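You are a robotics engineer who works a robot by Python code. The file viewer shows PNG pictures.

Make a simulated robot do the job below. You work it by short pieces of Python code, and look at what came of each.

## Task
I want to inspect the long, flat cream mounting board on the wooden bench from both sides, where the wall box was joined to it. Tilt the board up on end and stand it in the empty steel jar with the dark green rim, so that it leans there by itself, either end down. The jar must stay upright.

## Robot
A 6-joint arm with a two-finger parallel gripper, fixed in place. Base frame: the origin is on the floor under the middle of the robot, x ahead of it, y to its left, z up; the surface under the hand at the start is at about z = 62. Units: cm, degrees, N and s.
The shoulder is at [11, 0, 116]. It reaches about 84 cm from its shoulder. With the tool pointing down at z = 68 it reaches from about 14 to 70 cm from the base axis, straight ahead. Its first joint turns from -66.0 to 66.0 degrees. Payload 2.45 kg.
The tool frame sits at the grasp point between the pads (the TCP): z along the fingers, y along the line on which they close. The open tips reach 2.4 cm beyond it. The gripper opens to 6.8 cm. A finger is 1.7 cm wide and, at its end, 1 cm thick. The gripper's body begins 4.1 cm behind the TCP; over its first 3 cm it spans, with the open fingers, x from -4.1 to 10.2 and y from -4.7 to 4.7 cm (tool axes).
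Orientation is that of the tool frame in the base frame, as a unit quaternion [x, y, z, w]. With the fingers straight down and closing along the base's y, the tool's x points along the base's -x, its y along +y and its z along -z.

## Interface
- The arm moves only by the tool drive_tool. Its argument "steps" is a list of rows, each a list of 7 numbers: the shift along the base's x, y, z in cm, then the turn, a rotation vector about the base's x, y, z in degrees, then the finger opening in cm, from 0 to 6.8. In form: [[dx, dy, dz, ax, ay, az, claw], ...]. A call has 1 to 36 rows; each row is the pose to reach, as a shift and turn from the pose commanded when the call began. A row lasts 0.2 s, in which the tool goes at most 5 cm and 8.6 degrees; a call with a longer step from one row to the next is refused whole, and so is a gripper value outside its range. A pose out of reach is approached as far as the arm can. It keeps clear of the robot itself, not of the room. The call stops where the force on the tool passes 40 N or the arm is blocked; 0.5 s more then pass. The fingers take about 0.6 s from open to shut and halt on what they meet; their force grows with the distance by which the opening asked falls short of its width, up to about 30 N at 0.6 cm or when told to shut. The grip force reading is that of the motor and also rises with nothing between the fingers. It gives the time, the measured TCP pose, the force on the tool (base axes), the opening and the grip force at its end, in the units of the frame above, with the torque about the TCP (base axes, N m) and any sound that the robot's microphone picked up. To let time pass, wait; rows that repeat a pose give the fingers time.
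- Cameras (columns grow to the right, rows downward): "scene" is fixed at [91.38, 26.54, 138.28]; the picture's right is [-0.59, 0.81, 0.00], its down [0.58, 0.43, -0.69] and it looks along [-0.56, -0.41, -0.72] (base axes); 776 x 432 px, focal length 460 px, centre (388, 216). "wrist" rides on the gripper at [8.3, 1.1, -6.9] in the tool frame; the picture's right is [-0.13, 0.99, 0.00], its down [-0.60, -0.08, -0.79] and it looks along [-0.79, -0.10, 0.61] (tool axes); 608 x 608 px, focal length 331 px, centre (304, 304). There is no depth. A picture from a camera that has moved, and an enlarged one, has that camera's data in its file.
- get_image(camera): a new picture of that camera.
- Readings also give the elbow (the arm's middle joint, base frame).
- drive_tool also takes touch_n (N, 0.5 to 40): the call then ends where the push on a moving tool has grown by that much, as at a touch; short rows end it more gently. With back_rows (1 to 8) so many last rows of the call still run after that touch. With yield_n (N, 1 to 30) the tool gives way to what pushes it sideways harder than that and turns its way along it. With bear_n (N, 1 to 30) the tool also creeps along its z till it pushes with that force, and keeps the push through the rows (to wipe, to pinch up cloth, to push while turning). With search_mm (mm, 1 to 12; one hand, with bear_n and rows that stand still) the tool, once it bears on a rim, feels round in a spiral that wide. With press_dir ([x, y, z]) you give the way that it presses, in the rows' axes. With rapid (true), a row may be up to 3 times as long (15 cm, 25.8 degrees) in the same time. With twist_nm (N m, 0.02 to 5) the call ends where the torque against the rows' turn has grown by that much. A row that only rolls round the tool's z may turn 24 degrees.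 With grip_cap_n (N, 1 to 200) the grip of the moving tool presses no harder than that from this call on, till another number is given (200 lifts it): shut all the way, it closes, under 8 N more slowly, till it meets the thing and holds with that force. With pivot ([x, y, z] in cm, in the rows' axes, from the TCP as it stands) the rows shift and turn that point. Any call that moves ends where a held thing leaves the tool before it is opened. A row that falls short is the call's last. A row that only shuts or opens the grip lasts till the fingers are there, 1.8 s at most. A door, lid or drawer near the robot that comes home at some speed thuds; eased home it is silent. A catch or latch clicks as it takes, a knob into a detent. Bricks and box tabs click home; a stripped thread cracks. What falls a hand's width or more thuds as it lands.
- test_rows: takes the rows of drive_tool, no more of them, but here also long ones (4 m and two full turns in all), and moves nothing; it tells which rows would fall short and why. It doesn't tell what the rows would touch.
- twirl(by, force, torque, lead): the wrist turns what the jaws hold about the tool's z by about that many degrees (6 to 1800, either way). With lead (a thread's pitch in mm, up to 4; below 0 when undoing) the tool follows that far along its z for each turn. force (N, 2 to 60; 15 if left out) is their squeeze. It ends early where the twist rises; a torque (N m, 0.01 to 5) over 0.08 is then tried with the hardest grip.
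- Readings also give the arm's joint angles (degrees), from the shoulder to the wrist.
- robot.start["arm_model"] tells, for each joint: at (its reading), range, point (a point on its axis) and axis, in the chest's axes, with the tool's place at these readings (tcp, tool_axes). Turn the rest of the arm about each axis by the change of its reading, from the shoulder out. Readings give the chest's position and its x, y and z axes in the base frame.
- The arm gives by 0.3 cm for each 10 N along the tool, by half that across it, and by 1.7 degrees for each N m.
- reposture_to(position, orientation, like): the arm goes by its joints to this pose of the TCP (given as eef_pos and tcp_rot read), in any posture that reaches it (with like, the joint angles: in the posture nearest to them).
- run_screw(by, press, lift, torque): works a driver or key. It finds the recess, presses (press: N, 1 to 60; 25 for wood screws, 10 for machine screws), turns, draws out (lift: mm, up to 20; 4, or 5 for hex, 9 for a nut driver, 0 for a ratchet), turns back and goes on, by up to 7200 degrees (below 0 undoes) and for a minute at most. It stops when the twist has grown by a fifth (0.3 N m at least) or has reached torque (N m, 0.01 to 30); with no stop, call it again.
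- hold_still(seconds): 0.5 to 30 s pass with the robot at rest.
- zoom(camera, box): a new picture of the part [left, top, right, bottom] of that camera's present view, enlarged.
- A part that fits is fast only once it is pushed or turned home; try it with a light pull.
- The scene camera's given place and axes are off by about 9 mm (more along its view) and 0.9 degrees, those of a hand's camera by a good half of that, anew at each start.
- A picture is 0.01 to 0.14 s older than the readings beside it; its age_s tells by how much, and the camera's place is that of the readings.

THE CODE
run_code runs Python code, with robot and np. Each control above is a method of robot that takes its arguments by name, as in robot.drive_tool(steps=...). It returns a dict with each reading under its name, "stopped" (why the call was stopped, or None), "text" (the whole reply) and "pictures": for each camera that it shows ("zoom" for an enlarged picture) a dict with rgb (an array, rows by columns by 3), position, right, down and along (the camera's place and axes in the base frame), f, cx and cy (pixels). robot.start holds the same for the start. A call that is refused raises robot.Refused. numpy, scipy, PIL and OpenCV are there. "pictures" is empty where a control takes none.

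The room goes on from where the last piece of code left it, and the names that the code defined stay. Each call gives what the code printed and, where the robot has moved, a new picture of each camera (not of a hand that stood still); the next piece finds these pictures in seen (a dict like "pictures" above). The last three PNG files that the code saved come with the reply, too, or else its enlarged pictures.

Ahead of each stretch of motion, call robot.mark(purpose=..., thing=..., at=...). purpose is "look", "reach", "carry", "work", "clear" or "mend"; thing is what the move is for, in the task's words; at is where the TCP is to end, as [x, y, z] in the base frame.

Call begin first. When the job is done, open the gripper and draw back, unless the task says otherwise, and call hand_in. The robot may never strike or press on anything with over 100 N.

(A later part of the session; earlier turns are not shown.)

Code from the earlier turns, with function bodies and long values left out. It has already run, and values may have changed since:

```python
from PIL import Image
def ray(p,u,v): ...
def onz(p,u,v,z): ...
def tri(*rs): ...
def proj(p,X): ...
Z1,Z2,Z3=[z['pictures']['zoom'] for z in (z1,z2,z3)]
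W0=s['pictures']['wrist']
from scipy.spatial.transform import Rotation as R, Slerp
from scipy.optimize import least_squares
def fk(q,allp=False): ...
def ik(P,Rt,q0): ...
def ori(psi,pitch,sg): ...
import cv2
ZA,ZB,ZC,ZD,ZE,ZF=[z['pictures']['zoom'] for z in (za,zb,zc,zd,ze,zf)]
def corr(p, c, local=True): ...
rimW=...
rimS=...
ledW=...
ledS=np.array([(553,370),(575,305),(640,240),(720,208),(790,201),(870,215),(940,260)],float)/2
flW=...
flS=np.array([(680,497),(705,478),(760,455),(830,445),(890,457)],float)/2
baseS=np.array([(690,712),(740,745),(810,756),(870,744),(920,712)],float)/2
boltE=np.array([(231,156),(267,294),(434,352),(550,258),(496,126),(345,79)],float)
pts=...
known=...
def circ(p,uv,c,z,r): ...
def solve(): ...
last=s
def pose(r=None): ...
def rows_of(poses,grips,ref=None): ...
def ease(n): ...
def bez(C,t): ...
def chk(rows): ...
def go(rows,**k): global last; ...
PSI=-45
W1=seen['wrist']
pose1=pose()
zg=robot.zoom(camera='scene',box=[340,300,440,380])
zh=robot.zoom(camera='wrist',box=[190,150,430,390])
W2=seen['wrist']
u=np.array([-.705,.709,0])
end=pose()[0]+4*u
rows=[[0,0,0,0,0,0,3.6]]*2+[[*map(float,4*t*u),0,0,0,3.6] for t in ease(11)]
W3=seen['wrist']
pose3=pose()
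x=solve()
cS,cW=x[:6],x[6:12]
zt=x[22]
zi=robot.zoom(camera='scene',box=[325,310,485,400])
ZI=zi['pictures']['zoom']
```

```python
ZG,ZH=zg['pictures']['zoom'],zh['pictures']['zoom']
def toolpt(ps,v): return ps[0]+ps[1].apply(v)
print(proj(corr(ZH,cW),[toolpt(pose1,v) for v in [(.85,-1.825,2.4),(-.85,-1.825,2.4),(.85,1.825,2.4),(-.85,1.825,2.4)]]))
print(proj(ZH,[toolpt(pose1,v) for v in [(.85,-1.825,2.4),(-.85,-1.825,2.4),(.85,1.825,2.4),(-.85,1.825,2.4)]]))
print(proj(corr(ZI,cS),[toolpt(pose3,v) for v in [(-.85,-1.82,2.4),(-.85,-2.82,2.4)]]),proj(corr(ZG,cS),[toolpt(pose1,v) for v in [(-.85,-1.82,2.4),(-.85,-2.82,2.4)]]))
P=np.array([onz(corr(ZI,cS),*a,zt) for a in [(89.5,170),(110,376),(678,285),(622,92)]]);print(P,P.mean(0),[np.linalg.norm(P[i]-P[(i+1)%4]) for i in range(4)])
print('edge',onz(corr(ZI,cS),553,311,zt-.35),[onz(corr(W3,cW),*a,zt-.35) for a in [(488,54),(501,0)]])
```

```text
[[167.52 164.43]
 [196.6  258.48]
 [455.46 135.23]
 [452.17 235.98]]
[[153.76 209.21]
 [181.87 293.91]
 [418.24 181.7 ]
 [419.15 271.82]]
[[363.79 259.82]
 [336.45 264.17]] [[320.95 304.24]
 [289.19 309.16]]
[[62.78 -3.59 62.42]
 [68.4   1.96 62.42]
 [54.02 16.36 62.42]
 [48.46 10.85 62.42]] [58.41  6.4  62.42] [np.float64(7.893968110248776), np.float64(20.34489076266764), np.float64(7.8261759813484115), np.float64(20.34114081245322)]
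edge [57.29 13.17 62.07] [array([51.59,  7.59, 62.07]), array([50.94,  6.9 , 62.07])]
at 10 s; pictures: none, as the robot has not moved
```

```python
END=np.array([51.28,13.72,62.28]);u=np.array([-.706,.708,0]);Zv=np.array([0,0,1.]);PSG=-38
sh=lambda s_,h:END+s_*u+h*Zv
p0,r0=pose()
C=[p0,p0+6*Zv,sh(1,9),sh(6.5,3),sh(3.7,0.1)]
ts=ease(24)
def pit(t):
    a=np.clip((t-.04)/.96,0,1);return 90-88*a
poses=[(bez(C,t),R.from_matrix(ori(PSI+(PSG-PSI)*t,pit(t),-1))) for t in ts]
def fingers(p,r,w):
    g=np.array([(a,sg*(w/2+b),c) for a in(-.85,.85) for sg in(-1,1) for b in(0,1.3) for c in np.linspace(-4.1,2.4,14)]+[(a,b,c) for a in(-4.1,0,4,10.2) for b in(-4.7,4.7) for c in(-4.1,-7.1,-12)])
    return p+r.apply(g)
q=last['joint angles']
for (p,r),t in zip(poses,ts):
    F=fingers(p,r,3.6)-END;S_=F@u;H=F[:,2]
    db=np.hypot(np.maximum(S_,0),np.maximum(abs(H)-.17,0)).min();dt=np.hypot(np.maximum(S_+4.6,0),np.maximum(H+.17,0)).min()
    q,e=ik(p,r.as_matrix(),q);print(round(t,2),p,round(db,2),round(dt,2),q,round(e,2))
rows=rows_of(poses,[3.6]*len(poses));chk(rows);print(robot.test_rows(steps=rows)['text'])
```

```text
0.01 [57.86  7.37 64.91] 0.06 0.4 [ -8.94  89.86   0.    67.74  -0.01  22.41 -36.08] 0.0
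0.02 [57.84  7.39 65.25] 0.4 0.74 [ -8.96  89.21   0.    68.47  -0.01  22.33 -36.16] 0.0
0.04 [57.78  7.44 65.76] 0.9 1.24 [ -9.13  88.16   0.    69.78  -0.6   21.91 -35.62] 0.0
0.07 [57.64  7.59 66.39] 1.37 1.71 [-10.2   86.48   0.    72.71  -7.79  19.18 -28.  ] 0.0
0.11 [57.37  7.85 67.06] 1.87 2.21 [-11.67  84.72   0.    76.01 -19.66  16.47 -15.38] 0.0
0.16 [56.95  8.25 67.72] 2.34 2.68 [-13.58  83.1    0.    79.43 -37.9   14.71   4.01] 0.0
0.21 [56.37  8.82 68.31] 2.73 3.07 [-15.97  81.82   0.    82.7  -60.12  15.09  27.88] 0.0
0.26 [55.63  9.54 68.77] 3.0 3.4 [-18.84  81.07   0.    85.57 -78.78  18.03  48.73] 0.0
0.32 [54.76 10.39 69.06] 3.11 3.77 [-22.16  81.     0.    87.78 -90.27  22.81  62.94] 0.0
0.38 [53.79 11.34 69.14] 3.04 4.23 [-25.83  81.71   0.    89.09 -96.06  28.58  71.92] 0.0
0.44 [52.77 12.33 69.02] 2.8 4.66 [-29.73  83.24   0.    89.34 -98.21  34.74  77.57] 0.0
0.5 [51.76 13.32 68.7 ] 2.39 5.12 [-33.66  85.53   0.    88.44 -98.17  40.96  81.09] 0.0
0.56 [50.82 14.24 68.19] 2.06 5.62 [-37.43  88.52   0.    86.38 -96.88  47.07  83.16] 0.0
0.62 [49.98 15.06 67.55] 2.08 6.11 [-40.84  92.05   0.    83.25 -95.03  52.96  84.17] 0.0
0.68 [49.29 15.74 66.8 ] 2.27 6.52 [-43.75  95.99   0.    79.19 -93.12  58.61  84.38] 0.0
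0.74 [48.77 16.25 66.02] 2.29 6.82 [-46.06 100.2    0.    74.39 -91.5   63.97  83.99] 0.0
0.79 [48.43 16.59 65.24] 2.38 6.93 [-47.74 104.52   0.    69.07 -90.37  68.98  83.13] 0.0
0.84 [48.25 16.76 64.51] 2.42 6.93 [-48.82 108.82   0.    63.44 -89.81  73.55  81.93] 0.0
0.89 [48.21 16.8  63.86] 2.36 6.84 [-49.39 112.97   0.    57.73 -89.79  77.59  80.48] 0.0
0.93 [48.27 16.74 63.33] 2.28 6.67 [-49.56 116.84   0.    52.18 -90.21  81.01  78.88] 0.0
0.96 [48.39 16.62 62.91] 2.19 6.4 [-49.46 120.26   0.    47.08 -90.88  83.72  77.26] 0.0
0.98 [48.53 16.48 62.62] 2.11 6.14 [-49.25 123.03   0.    42.81 -91.61  85.67  75.81] 0.0
0.99 [48.63 16.38 62.44] 2.06 5.95 [-49.05 124.9    0.    39.86 -92.17  86.86  74.75] 0.0
1.0 [48.67 16.34 62.38] 2.01 5.88 [-48.97 125.58   0.    38.78 -92.38  87.26  74.35] 0.0
max step 1.45 5.73
every row is in reach
at 10 s; pictures: scene, wrist
```

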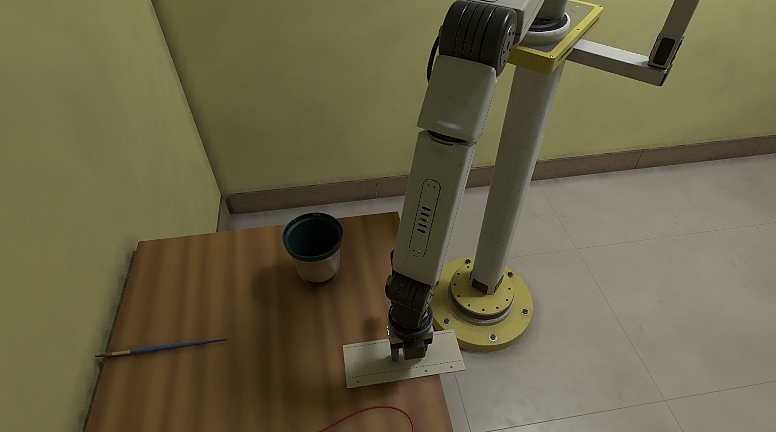

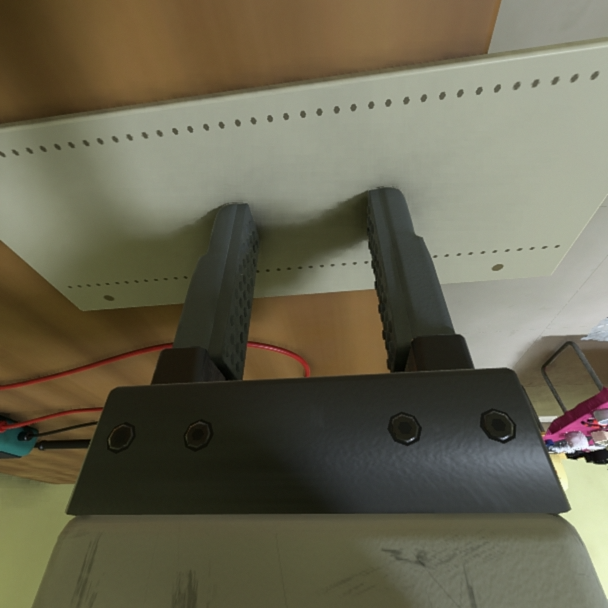

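```python
ts=ease(27)
poses=[(bez(C,t),R.from_matrix(ori(PSI+(PSG-PSI)*t,pit(t),-1))) for t in ts]
ref=(p0+np.array([-.08,.05,-.12]),R.from_matrix(ori(PSI,90,-1)))
rows=rows_of(poses,[3.6]*len(poses),ref)
robot.mark(purpose='reach',thing='cream mounting board',at=[float(v) for v in sh(-1.1,0)])
go(rows);cmd=poses[-1]
print(pose()[1].as_matrix().round(3).tolist())
```

```text
time_s: 15.9
eef_pos: [48.51, 16.29, 62.19]
tcp_rot: [-0.314, 0.648, -0.623, 0.305]
wrist_force: [-0.5, 0.8, -0.1]
moment: [0.0, 0.0, -0.03]
grip_width: 3.67
grasp_force: 0.0
joint angles: [-49.0, 125.6, 0.0, 39.0, -92.2, 87.2, 74.7]
elbow: [26.81, 18.27, 94.84]
joints allow a turn about the tool's z of: [90.0, -240.0]
chest position: [11.02, -0.0, 116.03]
chest axes: [[1.0, 0.0, 0.0], [0.0, 1.0, 0.0], [0.0, 0.0, 1.0]]
[[-0.617, -0.027, 0.787], [-0.787, 0.026, -0.616], [-0.004, -0.999, -0.037]]
at 16 s; pictures: scene, wrist
```

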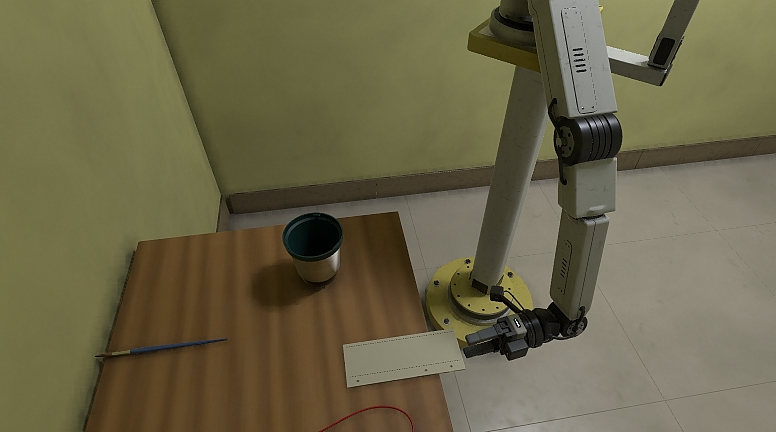

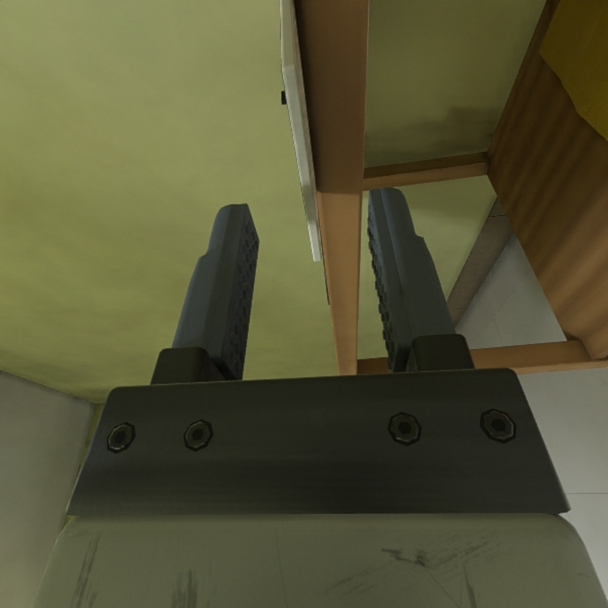

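```python
W4=seen['wrist'];pose4=pose()
zj=robot.zoom(camera='wrist',box=[190,40,430,280]);ZJ=zj['pictures']['zoom']
zk=robot.zoom(camera='scene',box=[410,310,540,385]);ZK=zk['pictures']['zoom']
for zz in (62.45,62.1): print(proj(corr(ZJ,cW),[[*P[3][:2],zz],[*P[2][:2],zz]]))
print(proj(corr(ZK,cS),[toolpt(pose4,v) for v in [(.85,-1.83,2.4),(-.85,-1.83,2.4),(.85,1.83,2.4),(-.85,1.83,2.4)]]))
```

```text
[[219.48  92.34]
 [305.09 555.59]]
[[253.67  86.75]
 [324.23 553.45]]
[[338.88 174.95]
 [361.17 224.02]
 [328.89 231.97]
 [350.32 280.25]]
at 16 s; pictures: 026_zoom.png, 027_zoom.png
```

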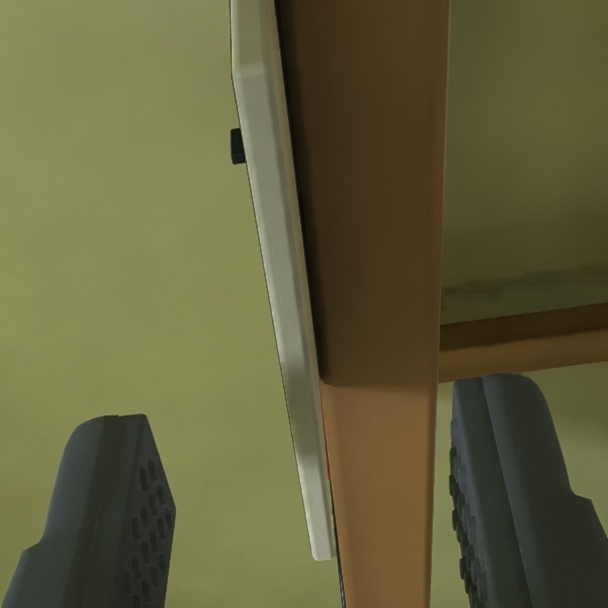

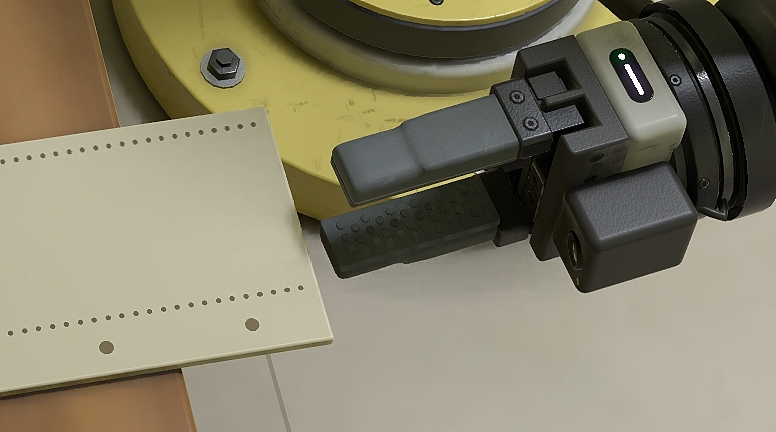

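```python
p0,r0=pose();G=sh(-.95,0);G[2]=62.22;RG=R.from_matrix(ori(PSG,0,-1));sl=Slerp([0,1],R.concatenate([r0,RG]))
ts=ease(9)
rows=rows_of([(p0+(G-p0)*t,sl(t)) for t in ts],[3.6-1.6*t for t in ts])
print(G,robot.test_rows(steps=rows)['text'])
go(rows,touch_n=5)
print(pose()[1].as_matrix().round(3).tolist())
zl=robot.zoom(camera='scene',box=[400,310,530,385])
zm=robot.zoom(camera='wrist',box=[190,120,430,360])
```

```text
[51.95 13.05 62.22] every row is in reach
time_s: 18.4
eef_pos: [51.81, 13.34, 62.2]
tcp_rot: [0.312, -0.635, 0.637, -0.306]
wrist_force: [-0.3, 0.0, 0.8]
moment: [0.0, 0.03, 0.0]
grip_width: 2.18
grasp_force: 0.0
joint angles: [-42.0, 128.0, 0.0, 34.6, -99.4, 86.9, 72.4]
elbow: [28.1, 15.48, 94.41]
out of reach, approached as far as the arm can: row 9 (row 9: the arm would meet the robot's body; short by 0.3 cm and 0.0 degrees)
joints allow a turn about the tool's z of: [0.0, -240.0]
chest position: [11.02, -0.0, 116.03]
chest axes: [[1.0, 0.0, 0.0], [0.0, 1.0, 0.0], [0.0, 0.0, 1.0]]
[[-0.618, -0.006, 0.786], [-0.786, -0.006, -0.618], [0.009, -1.0, -0.001]]
at 18 s; pictures: scene, wrist, 030_zoom.png, 031_zoom.png
```

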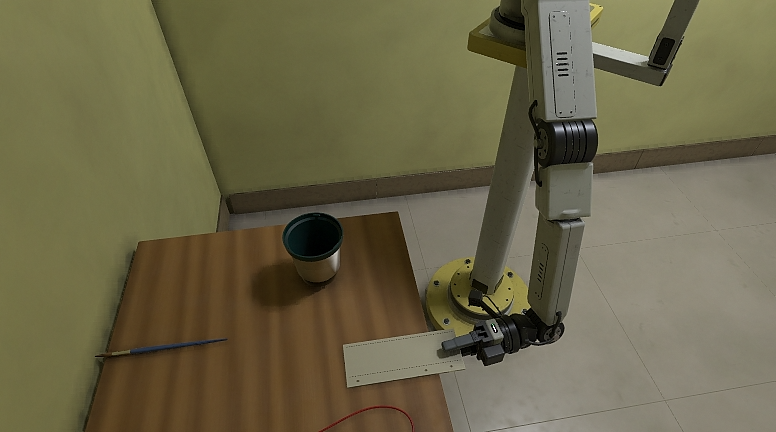

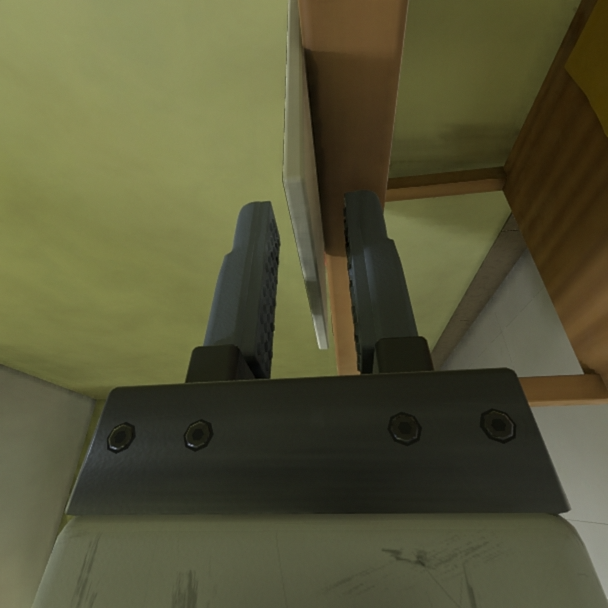

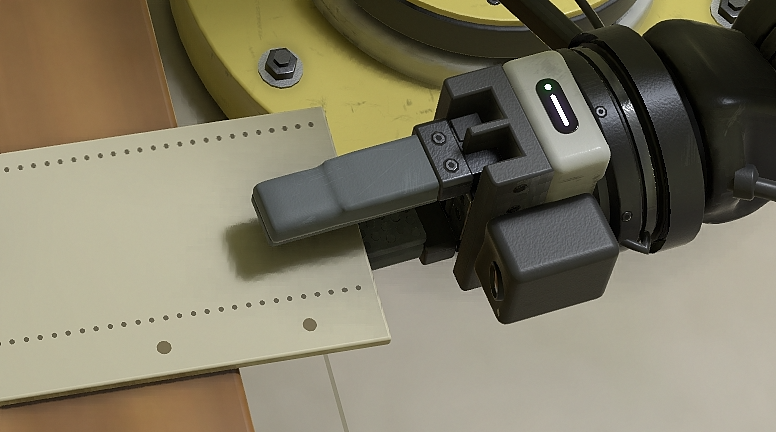

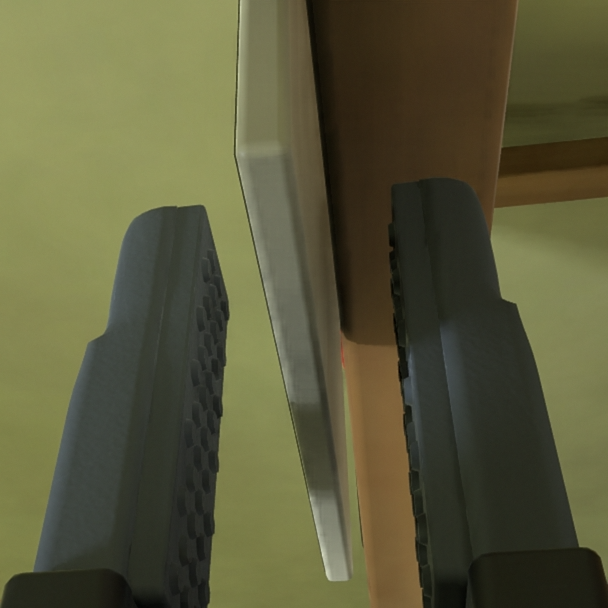

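```python
ZL,ZM=zl['pictures']['zoom'],zm['pictures']['zoom'];pose5=pose()
go([[0,0,0,0,0,0,0]])
zn=robot.zoom(camera='scene',box=[325,300,525,400])
```

```text
time_s: 19.0
eef_pos: [51.81, 13.33, 62.19]
tcp_rot: [0.313, -0.636, 0.636, -0.306]
wrist_force: [-0.5, 1.1, -0.9]
mean force: [-0.07, 0.08, -0.54]
moment: [0.03, 0.0, -0.02]
grip_width: 0.36
grasp_force: 29.9
joint angles: [-42.0, 128.0, 0.0, 34.6, -99.4, 86.9, 72.4]
elbow: [28.1, 15.48, 94.41]
joints allow a turn about the tool's z of: [0.0, -240.0]
chest position: [11.02, -0.0, 116.03]
chest axes: [[1.0, 0.0, 0.0], [0.0, 1.0, 0.0], [0.0, 0.0, 1.0]]
at 19 s; pictures: scene, wrist, 034_zoom.png
```

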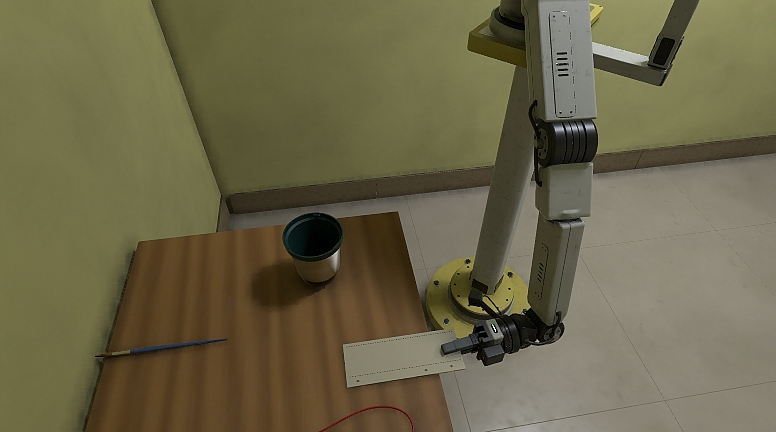

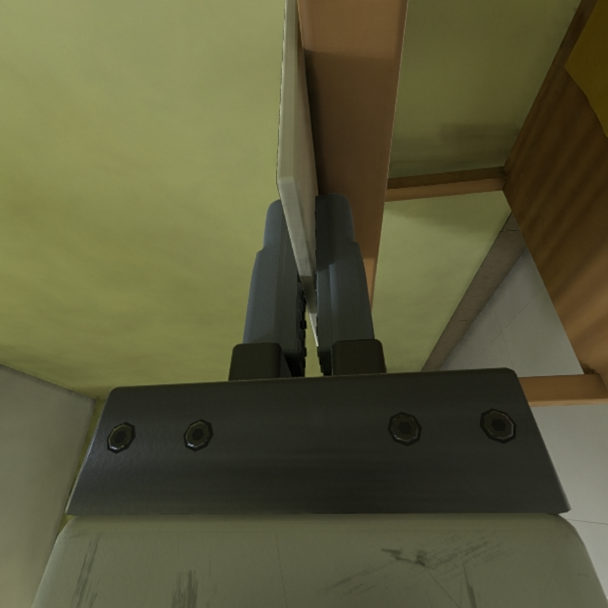

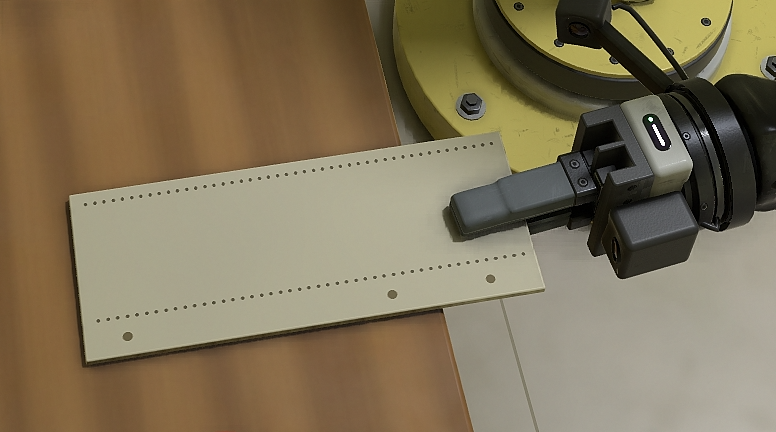

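```python
ZN=zn['pictures']['zoom'];pose6=pose()
known+= [('s',ZK,uv,toolpt(pose4,v)) for uv,v in [((331,165),(.85,-1.87,2.4)),((353,208),(-.85,-1.87,2.4)),((320,224),(.85,1.87,2.4)),((341,272),(-.85,1.87,2.4))]]
known+= [('w',ZH,uv,toolpt(pose1,v)) for uv,v in [((146,136),(.85,-1.87,2.4)),((176,232),(-.85,-1.87,2.4)),((454,101),(.85,1.87,2.4)),((450,200),(-.85,1.87,2.4))]]
pts['d3']=[('s',ZI,622,92),('w',ZJ,232,70),('w',ZM,235,152)]
pts['d2']=[('s',ZI,678,285),('w',ZJ,312,561),('w',ZM,327,582),('w',W3,551.5,275)]
pts['d1']=[('s',ZI,110,376),('w',W3,83,311)]
views=[W0,W1,W2,W3,W4,ZM]
def vid(p): return int(np.argmin([np.linalg.norm(p['position']-v['position']) for v in views]))
def corr7(p,c):
    o=corr(p,c[:6]);o['f']=p['f']*(1+c[6]/100);return o
def solve2():
    names=list(pts);nv=len(views)
    X0=[onz(*pts[n][0][1:],62.4) for n in names]
    x0=np.r_[np.zeros(14),52.9,-17.8,73.8,5.6,72.6,4.8,64.4,4.2,3.7,4,62.4,np.zeros(6*nv),np.ravel(X0)]
    def f(x):
        c={'s':x[:7],'w':x[7:14]};J=x[14:16];zr,rr,zl,rl,zf_,rf,rb,zb_,zt=x[16:25];V=x[25:25+6*nv].reshape(-1,6);X=x[25+6*nv:].reshape(-1,3)
        cam=lambda k,p: corr7(p,c[k]) if k=='s' else corr7(p,c[k]+np.r_[V[vid(p)],0])
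        r=[c['s']/[.6,.6,.9,.6,.6,.6,1],c['w']/[.35,.35,.5,.4,.4,.4,1],[(zt-62.42)/.06],(V/[.06,.06,.06,.12,.12,.12]).ravel()]
        for n,P in zip(names,X):
            for k,p,u_,v in pts[n]:
                r.append((proj(cam(k,p),P)-[u_,v])/p['f']/(0.0008 if k=='s' else 0.003))
            if n[0] in 'chd': r.append([(P[2]-zt)/.03])
        for k,p,uv,P in known: r.append((proj(cam(k,p),P)-uv)/p['f']*np.linalg.norm(P-p['position'])/0.12)
        cs=cam('s',Z2);cw=cam('w',ZC)
        r+= [circ(cs,rimS,J,zr,rr)/.1,circ(cw,rimW,J,zr,rr)/.08,circ(cs,ledS,J,zl,rl)/.1,circ(cw,ledW,J,zl,rl)/.08,circ(cs,flS,J,zf_,rf)/.2,circ(cw,flW,J,zf_,rf)/.12,circ(cs,baseS,J,zt-.4,rb)/.15]
        r.append(np.mean([onz(cam('s',ZE),u_,v,zb_)[:2] for u_,v in boltE],0)/.3);r.append([(zb_-4)/1.5])
        return np.concatenate(r)
    o=least_squares(f,x0);x=o.x;sd=np.sqrt(np.diag(np.linalg.inv(o.jac.T@o.jac)))
    print('cost',o.cost,'scene',x[:7],'wrist',x[7:14]);print('jar xy, zr,rr,zl,rl,zf,rf,rb,zbolt,ztop',x[14:25],'\nsd',sd[14:25])
    return x
x2=solve2();cS7,cW7=x2[:7],x2[7:14];J=x2[14:16]
P=np.array([onz(corr7(ZN,cS7),*a,62.4) for a in [(69.5,195),(86.5,361),(543,288),(499,132)]]);print(P,[np.linalg.norm(P[i]-P[(i+1)%4]) for i in range(4)])
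foot=(P[0]+P[1])/2;top=(P[2]+P[3])/2;d=foot-top;print(np.degrees(np.arctan2(d[1],d[0])))
ft=pose6[1].inv().apply(foot-pose6[0]);ft[1]=0;dz=pose6[1].inv().apply(d);dz[1]=0;dz/=np.linalg.norm(dz)
RtB=R.from_matrix(np.c_[np.cross([0,1,0],dz),[0,1,0],dz]);print(ft,dz)
```

```text
cost 22.680795525102315 scene [ 0.5   0.39 -0.01  0.04  0.28  0.29  0.61] wrist [-0.16  0.5   1.16 -0.67 -0.28 -0.2   0.21]
jar xy, zr,rr,zl,rl,zf,rf,rb,zbolt,ztop [ 52.99 -17.63  73.74   5.6   72.58   4.8   64.41   4.16   3.61   4.39
  62.35] 
sd [0.06 0.06 0.07 0.02 0.08 0.03 0.21 0.09 0.08 0.64 0.04]
[[62.86 -3.29 62.4 ]
 [68.48  2.31 62.4 ]
 [54.08 16.65 62.4 ]
 [48.45 11.14 62.4 ]] [np.float64(7.932219054940667), np.float64(20.321729612512637), np.float64(7.875615639625929), np.float64(20.387793697280216)]
-44.96190582691258
[ 2.33  0.   19.43] [0.12 0.   0.99]
at 19 s; pictures: none, as the robot has not moved
```

```python
PSF=-110
def toolpose(footp,RB):
    Rt=RB*RtB.inv();return (np.array(footp)-Rt.apply(ft),Rt)
p0,r0=pose();f0=p0+r0.apply(ft);RB0=r0*RtB
F1=np.r_[J,75.6]
C=[f0,f0+[0,0,8],np.r_[J+[3,4],85],F1]
ts=ease(32)
dR0=RB0*R.from_matrix(ori(-45,0,-1)).inv()
def RBt(t):
    a=np.clip((t-.02)/.88,0,1);return R.from_rotvec(dR0.as_rotvec()*(1-a))*R.from_matrix(ori(-45+(PSF+45)*t**1.3,90*a,-1))
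poses=[toolpose(bez(C,t),RBt(t)) for t in ts]
grid=np.array([(a,0,-c) for a in np.linspace(-3.95,3.95,9) for c in np.linspace(0,20.35,21)])
q=last['joint angles']
for (p,r),t in zip(poses,ts):
    B=bez(C,t)+RBt(t).apply(grid)
    dj=np.hypot(np.maximum(np.linalg.norm(B[:,:2]-J,axis=1)-5.6,0),np.maximum(B[:,2]-73.75,0)).min()
    q,e=ik(p,r.as_matrix(),q);print(round(t,2),p,round(B[:,2].min(),1),round(dj,1),q,round(e,2))
rows=rows_of(poses,[0]*len(poses));chk(rows);print(robot.test_rows(steps=rows)['text'])
```

```text
0.0 [51.82 13.34 62.26] 62.2 11.8 [-42.1  128.22   0.    34.2  -99.25  86.83  72.14] 0.0
0.01 [51.85 13.37 62.46] 62.4 11.8 [-42.11 127.57   0.    35.12 -99.1   86.92  72.39] 0.0
0.02 [51.92 13.43 62.96] 62.7 11.8 [-42.14 125.47   0.    38.25 -98.67  86.73  73.45] 0.0
0.04 [52.04 13.51 64.05] 63.2 11.7 [-42.12 120.51   0.    45.65 -97.82  85.44  76.05] 0.0
0.07 [52.21 13.57 65.43] 63.7 11.6 [-42.   115.24   0.    52.97 -96.84  83.62  78.32] 0.0
0.09 [52.43 13.59 67.06] 64.5 11.5 [-41.73 109.71   0.    60.08 -95.78  81.3   80.16] 0.0
0.12 [52.71 13.53 68.93] 65.3 11.2 [-41.23 103.95   0.    66.92 -94.67  78.51  81.53] 0.0
0.16 [53.04 13.36 71.01] 66.2 10.8 [-40.46  97.98   0.    73.41 -93.52  75.31  82.38] 0.0
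0.19 [53.42 13.03 73.27] 67.3 10.3 [-39.35  91.86   0.    79.49 -92.28  71.76  82.65] 0.0
0.23 [53.84 12.53 75.66] 68.4 9.7 [-37.89  85.62   0.    85.1  -90.91  67.92  82.28] 0.0
0.27 [54.29 11.81 78.15] 69.6 9.0 [-36.02  79.34   0.    90.17 -89.28  63.86  81.21] 0.0
0.32 [54.76 10.85 80.68] 70.8 8.1 [-33.74  73.09   0.    94.65 -87.27  59.66  79.37] 0.0
0.36 [55.23  9.65 83.21] 72.0 7.2 [-31.03  66.99   0.    98.5  -84.73  55.41  76.68] 0.0
0.41 [55.68  8.21 85.66] 73.2 6.2 [-27.91  61.15   0.   101.69 -81.49  51.2   73.08] 0.0
0.45 [56.08  6.52 88.  ] 74.3 5.1 [-24.39  55.68   0.   104.22 -77.4   47.14  68.49] 0.0
0.5 [56.41  4.61 90.17] 75.4 4.3 [-20.51  50.7    0.   106.13 -72.33  43.35  62.89] 0.0
0.55 [56.65  2.51 92.12] 76.3 3.8 [-16.32  46.32   0.   107.45 -66.22  39.96  56.29] 0.0
0.59 [56.78  0.27 93.82] 77.1 3.8 [-11.89  42.6    0.   108.27 -59.11  37.07  48.78] 0.0
0.64 [56.79 -2.06 95.23] 77.7 4.1 [ -7.3   39.59   0.   108.68 -51.14  34.76  40.56] 0.0
0.68 [56.66 -4.43 96.34] 78.2 4.5 [ -2.64  37.3    0.   108.77 -42.59  33.03  31.92] 0.0
0.73 [56.42 -6.79 97.14] 78.5 4.8 [  2.    35.7    0.   108.62 -33.81  31.87  23.2 ] 0.0
0.77 [56.06 -9.07 97.64] 78.6 4.9 [  6.52  34.72   0.   108.34 -25.17  31.19  14.75] 0.0
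0.81 [ 55.6  -11.23  97.85] 78.5 4.8 [ 10.84  34.31   0.   107.98 -16.94  30.87   6.84] 0.0
0.84 [ 55.07 -13.22  97.82] 78.3 4.6 [ 14.88  34.36   0.   107.61  -9.32  30.81  -0.39] 0.0
0.88 [ 54.49 -15.    97.57] 78.0 4.3 [ 18.57  34.77   0.   107.25  -2.43  30.89  -6.86] 0.0
0.91 [ 53.97 -16.3   97.17] 77.6 3.9 [ 21.2   35.35   0.   107.1    2.06  30.79 -10.59] 0.0
0.93 [ 53.65 -16.73  96.71] 77.1 3.4 [ 21.76  35.79   0.   107.41   1.72  30.01  -8.68] 0.0
0.96 [ 53.4  -17.06  96.25] 76.7 2.9 [ 22.2   36.29   0.   107.62   1.41  29.27  -6.99] 0.0
0.98 [ 53.22 -17.31  95.82] 76.3 2.5 [ 22.52  36.78   0.   107.76   1.14  28.63  -5.57] 0.0
0.99 [ 53.08 -17.49  95.48] 75.9 2.2 [ 22.75  37.2    0.   107.84   0.93  28.13  -4.48] 0.0
1.0 [ 53.01 -17.59  95.25] 75.7 1.9 [ 22.88  37.48   0.   107.88   0.79  27.8   -3.8 ] 0.0
1.0 [ 52.98 -17.62  95.17] 75.6 1.8 [ 22.92  37.58   0.   107.89   0.74  27.69  -3.56] 0.0
max step 2.91 5.8
every row is in reach
at 19 s; pictures: scene, wrist
```

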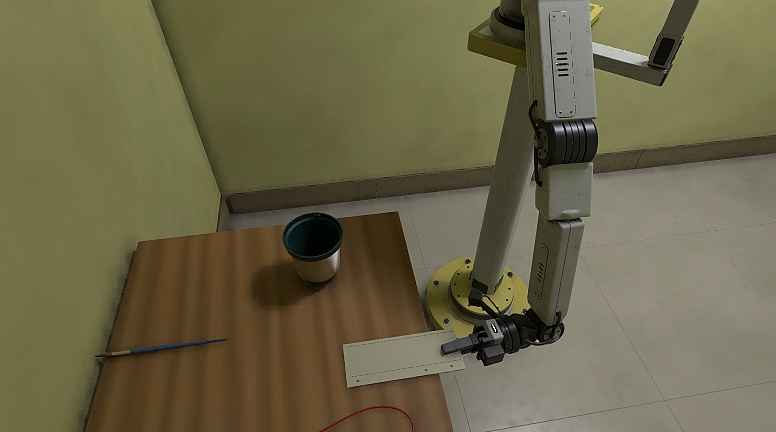

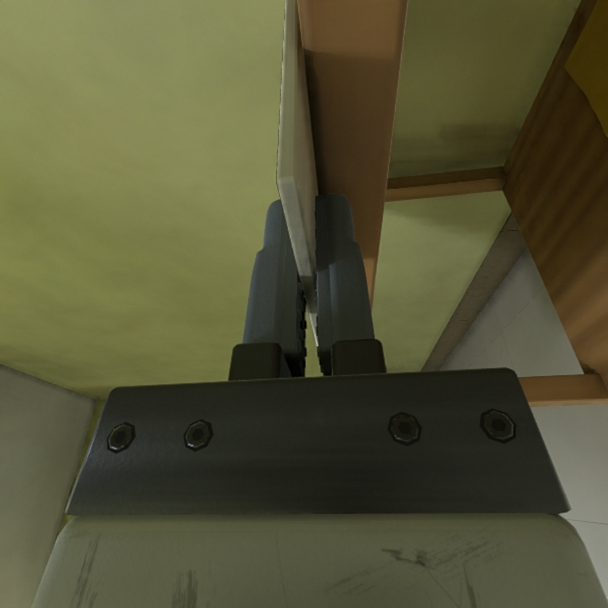

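```python
robot.mark(purpose='carry',thing='cream mounting board',at=[float(v) for v in poses[-1][0]])
go(rows)
pose7=pose();print('foot',toolpt(pose7,ft),(pose7[1]*RtB).as_matrix().round(3).tolist())
zo=robot.zoom(camera='scene',box=[230,90,390,290])
zp=robot.zoom(camera='scene',box=[270,195,360,267])
zq=robot.zoom(camera='wrist',box=[160,0,400,240])
```

```text
time_s: 23.1
eef_pos: [56.73, -1.56, 95.09]
tcp_rot: [-0.095, 0.964, -0.236, 0.078]
wrist_force: [0.1, -0.8, 0.4]
moment: [-0.01, 0.01, 0.02]
grip_width: 0.04
grasp_force: 23.2
joint angles: [-8.3, 39.9, 0.0, 108.9, -53.6, 35.2, 43.0]
elbow: [33.33, 3.17, 138.53]
joints allow a turn about the tool's z of: [130.0, -210.0]
chest position: [11.02, 0.01, 116.03]
chest axes: [[1.0, 0.0001, 0.0], [-0.0001, 1.0, 0.0], [0.0, 0.0, 1.0]]
heard: thud
stopped in row 19: the held thing left the tool; the commanded pose is now the measured one
foot [ 58.27 -10.62  77.82] [[-0.986, -0.146, 0.078], [-0.166, 0.871, -0.463], [-0.0, -0.47, -0.883]]
at 23 s; pictures: scene, wrist, 039_zoom.png, 040_zoom.png, 041_zoom.png
```

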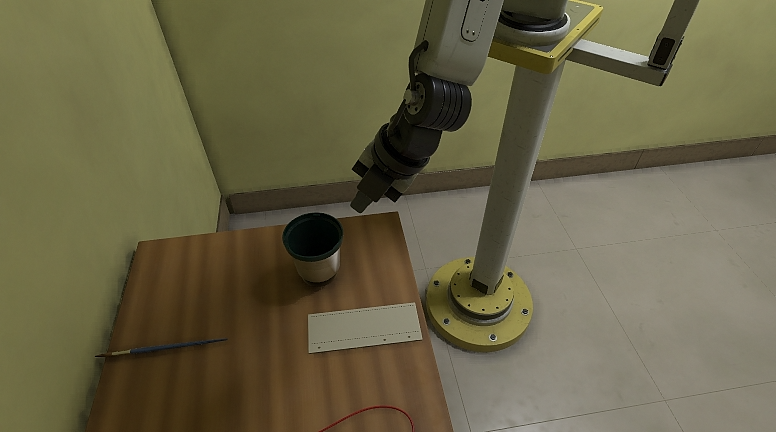

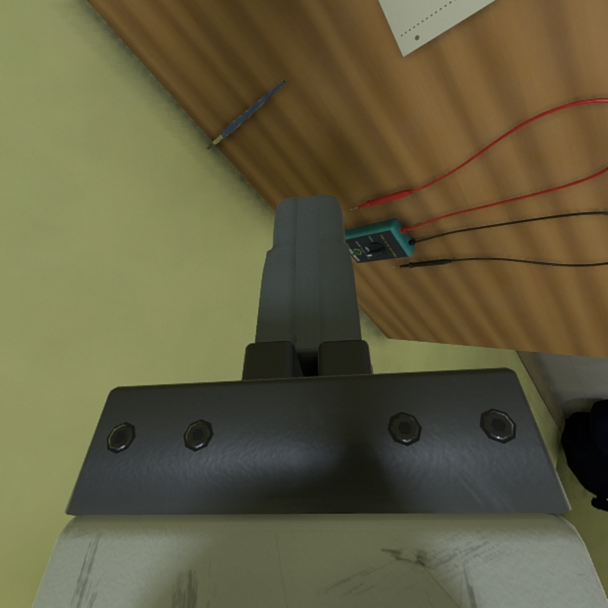

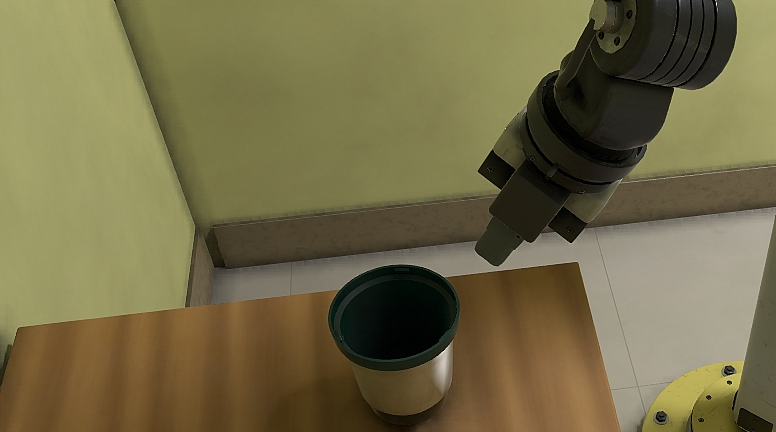

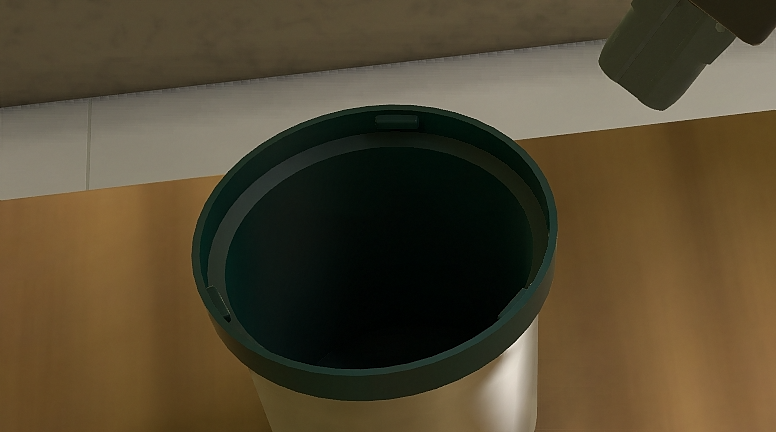

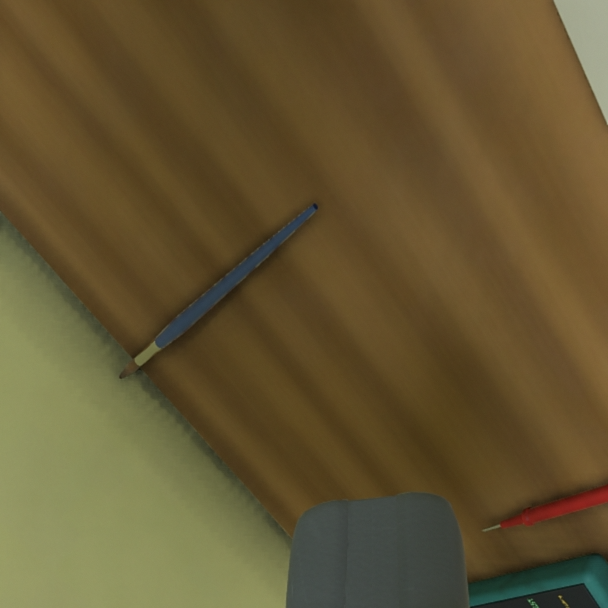

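```python
W5=seen['wrist'];ZP=zp['pictures']['zoom']
zr_=robot.zoom(camera='scene',box=[290,285,440,370]);ZR=zr_['pictures']['zoom']
zs_=robot.zoom(camera='scene',box=[380,295,440,350]);ZS=zs_['pictures']['zoom']
def overlay(p,curves,name,gam=.6):
    im=np.clip((p['rgb']/255.)**gam*255,0,255).astype(np.uint8);im=cv2.resize(im,None,fx=2,fy=2,interpolation=cv2.INTER_CUBIC)
    for cu in curves: cv2.polylines(im,[np.round(proj(p,cu)*2).astype(np.int32)],True,(255,0,0),1,cv2.LINE_AA)
    Image.fromarray(im).save(name)
th=np.linspace(0,2*np.pi,80)
ring=lambda z,r:np.c_[J[0]+r*np.cos(th),J[1]+r*np.sin(th),z+0*th]
pr=proj(corr7(ZP,cS7),ring(73.74,5.6));print(pr.min(0),pr.max(0))
```

```text
[192.35 104.41] [556.67 375.26]
at 23 s; pictures: 043_zoom.png, 044_zoom.png
```

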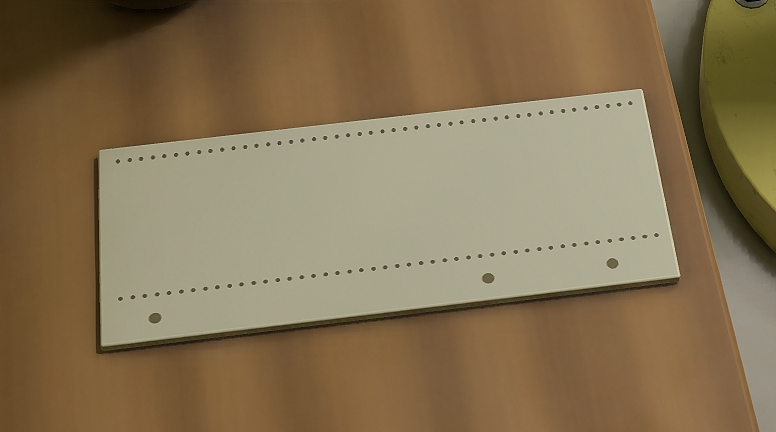

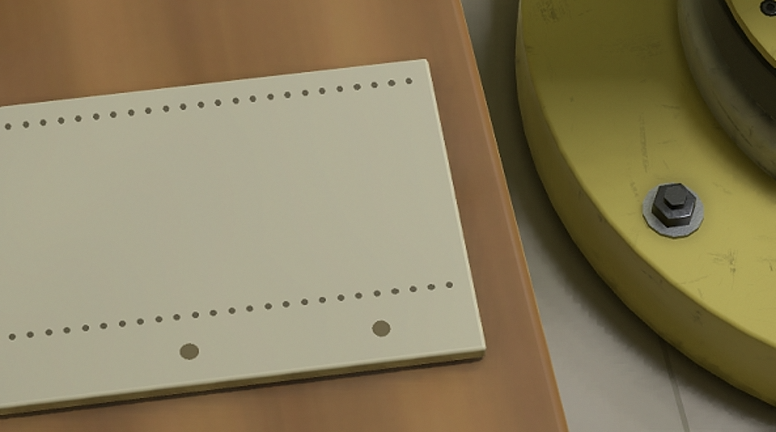

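```python
P=np.array([onz(corr7(ZR,cS7),*a,62.4) for a in [(99,150.5),(101.5,345.5),(679.5,276),(642,89)]]);print(P,P.mean(0),[np.linalg.norm(P[i]-P[(i+1)%4]) for i in range(4)])
foot=(P[0]+P[1])/2;top=(P[2]+P[3])/2;d=foot-top;print(np.degrees(np.arctan2(d[1],d[0])))
print('wrist',onz(corr7(W5,cW7),404,56,62.4))
E=np.array([onz(corr7(ZR,cS7),*a,61.95) for a in [(650,0),(760,431)]]);print(E)
ed=(E[1]-E[0]);ed/=np.linalg.norm(ed);u=np.array([-ed[1],ed[0],0]);E0=E[0];print(u,(P-E0)@u,(P-E0)@ed)
print('prev grasp',(pose6[0]-E0)@u,(pose6[0]-E0)@ed)
for e_ in (8,10,12,14):
  for psi in (-47,-42,-38,-34,-30):
    g=E0+e_*ed+3.6*u;g[2]=62.2
    q,e=ik(g,ori(psi,0,-1),[-42,128,0,34.6,-99.4,86.9,72.4]);print(e_,psi,q,round(e,2))
```

```text
[[ 61.91 -12.54  62.4 ]
 [ 67.64  -7.16  62.4 ]
 [ 53.68   7.68  62.4 ]
 [ 47.93   2.3   62.4 ]] [57.79 -2.43 62.4 ] [np.float64(7.863520432269287), np.float64(20.38111929715595), np.float64(7.875530231191131), np.float64(20.38636703813994)]
-46.733862740563566
wrist [67.5  -7.12 62.4 ]
[[44.06  0.14 61.95]
 [56.76 12.95 61.95]]
[-0.71  0.7   0.  ] [-21.61 -21.89  -1.52  -1.23] [ 3.56 11.42 12.13  4.26]
prev grasp 3.784055510491643 14.822630620609626
8 -47 [-41.55 124.36   0.    47.67 -91.44  89.8   82.03] 0.0
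8 -42 [-41.36 123.52   0.    51.62 -96.63  89.44  85.17] 0.0
8 -38 [ -41.    123.04    0.     54.43 -101.     89.52   87.51] 0.0
8 -34 [ -40.43  122.72    0.     56.95 -105.57   89.91   89.68] 0.0
8 -30 [ -39.64  122.51    0.     59.23 -110.35   90.61   91.63] 0.0
10 -47 [-41.77 125.99   0.    41.59 -91.21  89.74  77.58] 0.0
10 -42 [-41.59 124.67   0.    46.39 -96.33  89.01  81.11] 0.0
10 -38 [ -41.27  123.9     0.     49.7  -100.67   88.81   83.71] 0.0
10 -34 [ -40.75  123.33    0.     52.64 -105.22   88.94   86.11] 0.0
10 -30 [ -40.03  122.92    0.     55.26 -109.97   89.38   88.29] 0.0
12 -47 [-41.96 128.61   0.    33.7  -91.    89.69  72.31] 0.0
12 -42 [-41.8  126.48   0.    40.   -96.03  88.55  76.55] 0.0
12 -38 [ -41.5   125.28    0.     44.08 -100.32   88.07   79.53] 0.0
12 -34 [ -41.03  124.37    0.     47.6  -104.83   87.93   82.24] 0.0
12 -30 [ -40.37  123.7     0.     50.69 -109.55   88.12   84.71] 0.0
14 -47 [-42.13 134.     0.    20.57 -90.79  89.63  64.57] 0.0
14 -42 [-41.99 129.45   0.    31.45 -95.68  88.04  70.99] 0.0
14 -38 [-41.71 127.44   0.    37.04 -99.92  87.26  74.71] 0.0
14 -34 [ -41.28  126.01    0.     41.52 -104.4    86.85   77.92] 0.0
14 -30 [ -40.66  124.96    0.     45.28 -109.08   86.78   80.77] 0.0
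at 23 s; pictures: none, as the robot has not moved
```

```python
PB=-46.73;ub=-np.array([np.cos(np.radians(PB)),np.sin(np.radians(PB)),0]);PD=-75
D0=P.mean(0)-1.3*ub;D0[2]=64.85;SL=7.8;D1=D0+SL*ub
END=top+SL*ub;END[2]=62.2;sh=lambda s_,h:END+s_*ub+h*Zv
RD=R.from_matrix(ori(PD,90,-1))
tp=[(D0,RD),(D1,RD),(sh(0,7),R.from_matrix(ori(-60,45,-1))),(sh(3.7,0),R.from_matrix(ori(PB,2,-1))),(sh(-2.8,0),R.from_matrix(ori(PB,0,-1))),(sh(-4,0),R.from_matrix(ori(PB,0,-1))),(sh(-5,0),R.from_matrix(ori(PB,0,-1))),(sh(-7,0),R.from_matrix(ori(PB,0,-1)))]
print(robot.test_rows(steps=rows_of(tp,[3.6]*len(tp)))['text']);print(D0,D1,END,(END-E0)@u)
p0,r0=pose();sl=Slerp([0,1],R.concatenate([r0,RD]));ts=ease(16)
H=D0+[0,0,1.3]
poses=[(bez([p0,[H[0],H[1],80],H],t),sl(min(1,t/.8))) for t in ts]
for p,r in poses:
    B=fingers(p,r,3.6);print(np.hypot(np.maximum(np.linalg.norm(B[:,:2]-J,axis=1)-5.6,0),np.maximum(B[:,2]-73.75,0)).min().round(1),end=' ')
rows=rows_of(poses,[3.6]*len(ts));chk(rows)
```

```text
every row is in reach
[58.68 -3.38 64.85] [53.34  2.3  64.85] [45.46 10.67 62.2 ] 6.419675835751081
21.1 20.3 18.9 17.0 14.8 12.5 10.2 8.2 7.0 6.2 3.8 2.3 2.1 2.1 2.1 2.1 max step 2.72 3.38
at 23 s; pictures: scene, wrist
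```

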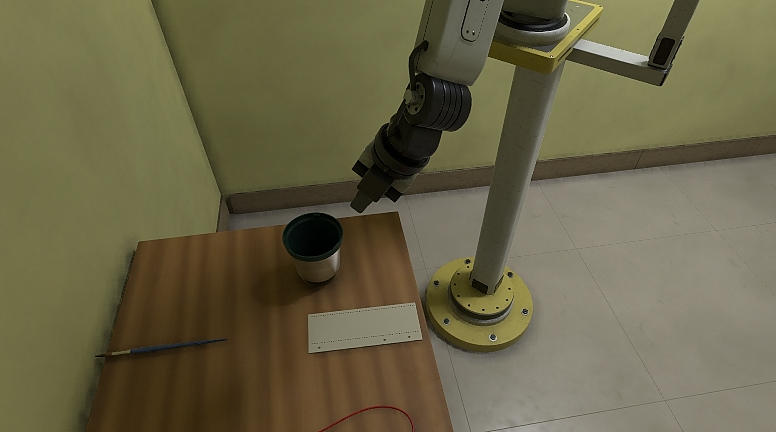

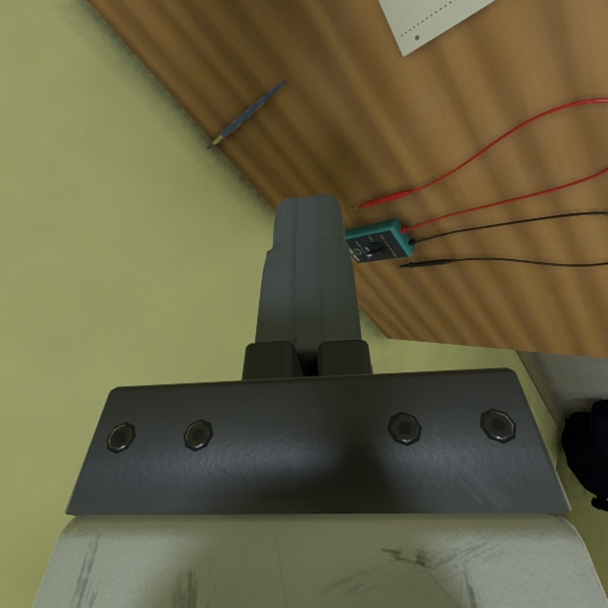

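```python
robot.mark(purpose='mend',thing='cream mounting board',at=[float(v) for v in D0])
go(rows)
dd=D0-pose()[0]
go([[dd[0]*min(1,i/3),dd[1]*min(1,i/3),-z_,0,0,0,3.6] for i,z_ in enumerate([.4,.75,1,1.2,1.38,1.56,1.74,1.92,2.1],1)],touch_n=3)
if last['stopped'] and abs(pose()[0][2]-64.85)<.3:
    robot.mark(purpose='mend',thing='cream mounting board',at=[float(v) for v in D1])
    go([[0,0,0,0,0,0,3.6]]*2+[[*map(float,(SL+.05)*t*ub),0,0,0,3.6] for t in ease(17)],bear_n=6)
    zt_=robot.zoom(camera='scene',box=[330,280,480,365])
```

```text
time_s: 27.0
eef_pos: [58.74, -3.51, 66.06]
tcp_rot: [-0.13, 0.991, 0.001, 0.0]
wrist_force: [1.3, 0.3, -0.2]
moment: [0.0, -0.02, -0.01]
grip_width: 3.6
grasp_force: 0.0
joint angles: [4.1, 88.1, 0.0, 68.7, 0.1, 23.2, -19.2]
elbow: [42.65, -2.47, 113.94]
joints allow a turn about the tool's z of: [190.0, -150.0]
chest position: [11.02, -0.0, 116.03]
chest axes: [[1.0, 0.0, 0.0], [0.0, 1.0, 0.0], [0.0, 0.0, 1.0]]
time_s: 28.9
eef_pos: [58.69, -3.4, 64.9]
tcp_rot: [-0.13, 0.991, 0.0, 0.0]
wrist_force: [-0.2, -0.1, 0.2]
moment: [0.01, 0.01, 0.04]
grip_width: 3.6
grasp_force: 0.1
joint angles: [3.9, 90.4, 0.0, 66.5, 0.1, 23.2, -19.0]
elbow: [42.54, -2.04, 112.75]
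joints allow a turn about the tool's z of: [190.0, -150.0]
chest position: [11.02, -0.0, 116.03]
chest axes: [[1.0, 0.0, 0.0], [0.0, 1.0, 0.0], [0.0, 0.0, 1.0]]
stopped in row 7: the force on the tool changed by as much as was asked; the commanded pose now lies on the row's line, as far along as the tool got
time_s: 32.9
eef_pos: [53.35, 2.36, 64.82]
tcp_rot: [-0.13, 0.991, 0.0, 0.0]
wrist_force: [0.7, -1.6, 4.7]
moment: [-0.03, 0.01, 0.01]
grip_width: 3.62
grasp_force: 0.2
joint angles: [-3.2, 86.2, 0.0, 80.6, 0.0, 13.2, -11.9]
elbow: [42.86, 1.82, 115.28]
joints allow a turn about the tool's z of: [180.0, -160.0]
chest position: [11.02, -0.0, 116.03]
chest axes: [[1.0, 0.0, 0.0], [0.0, 1.0, 0.0], [0.0, 0.0, 1.0]]
at 33 s; pictures: scene, wrist, 050_zoom.png
```

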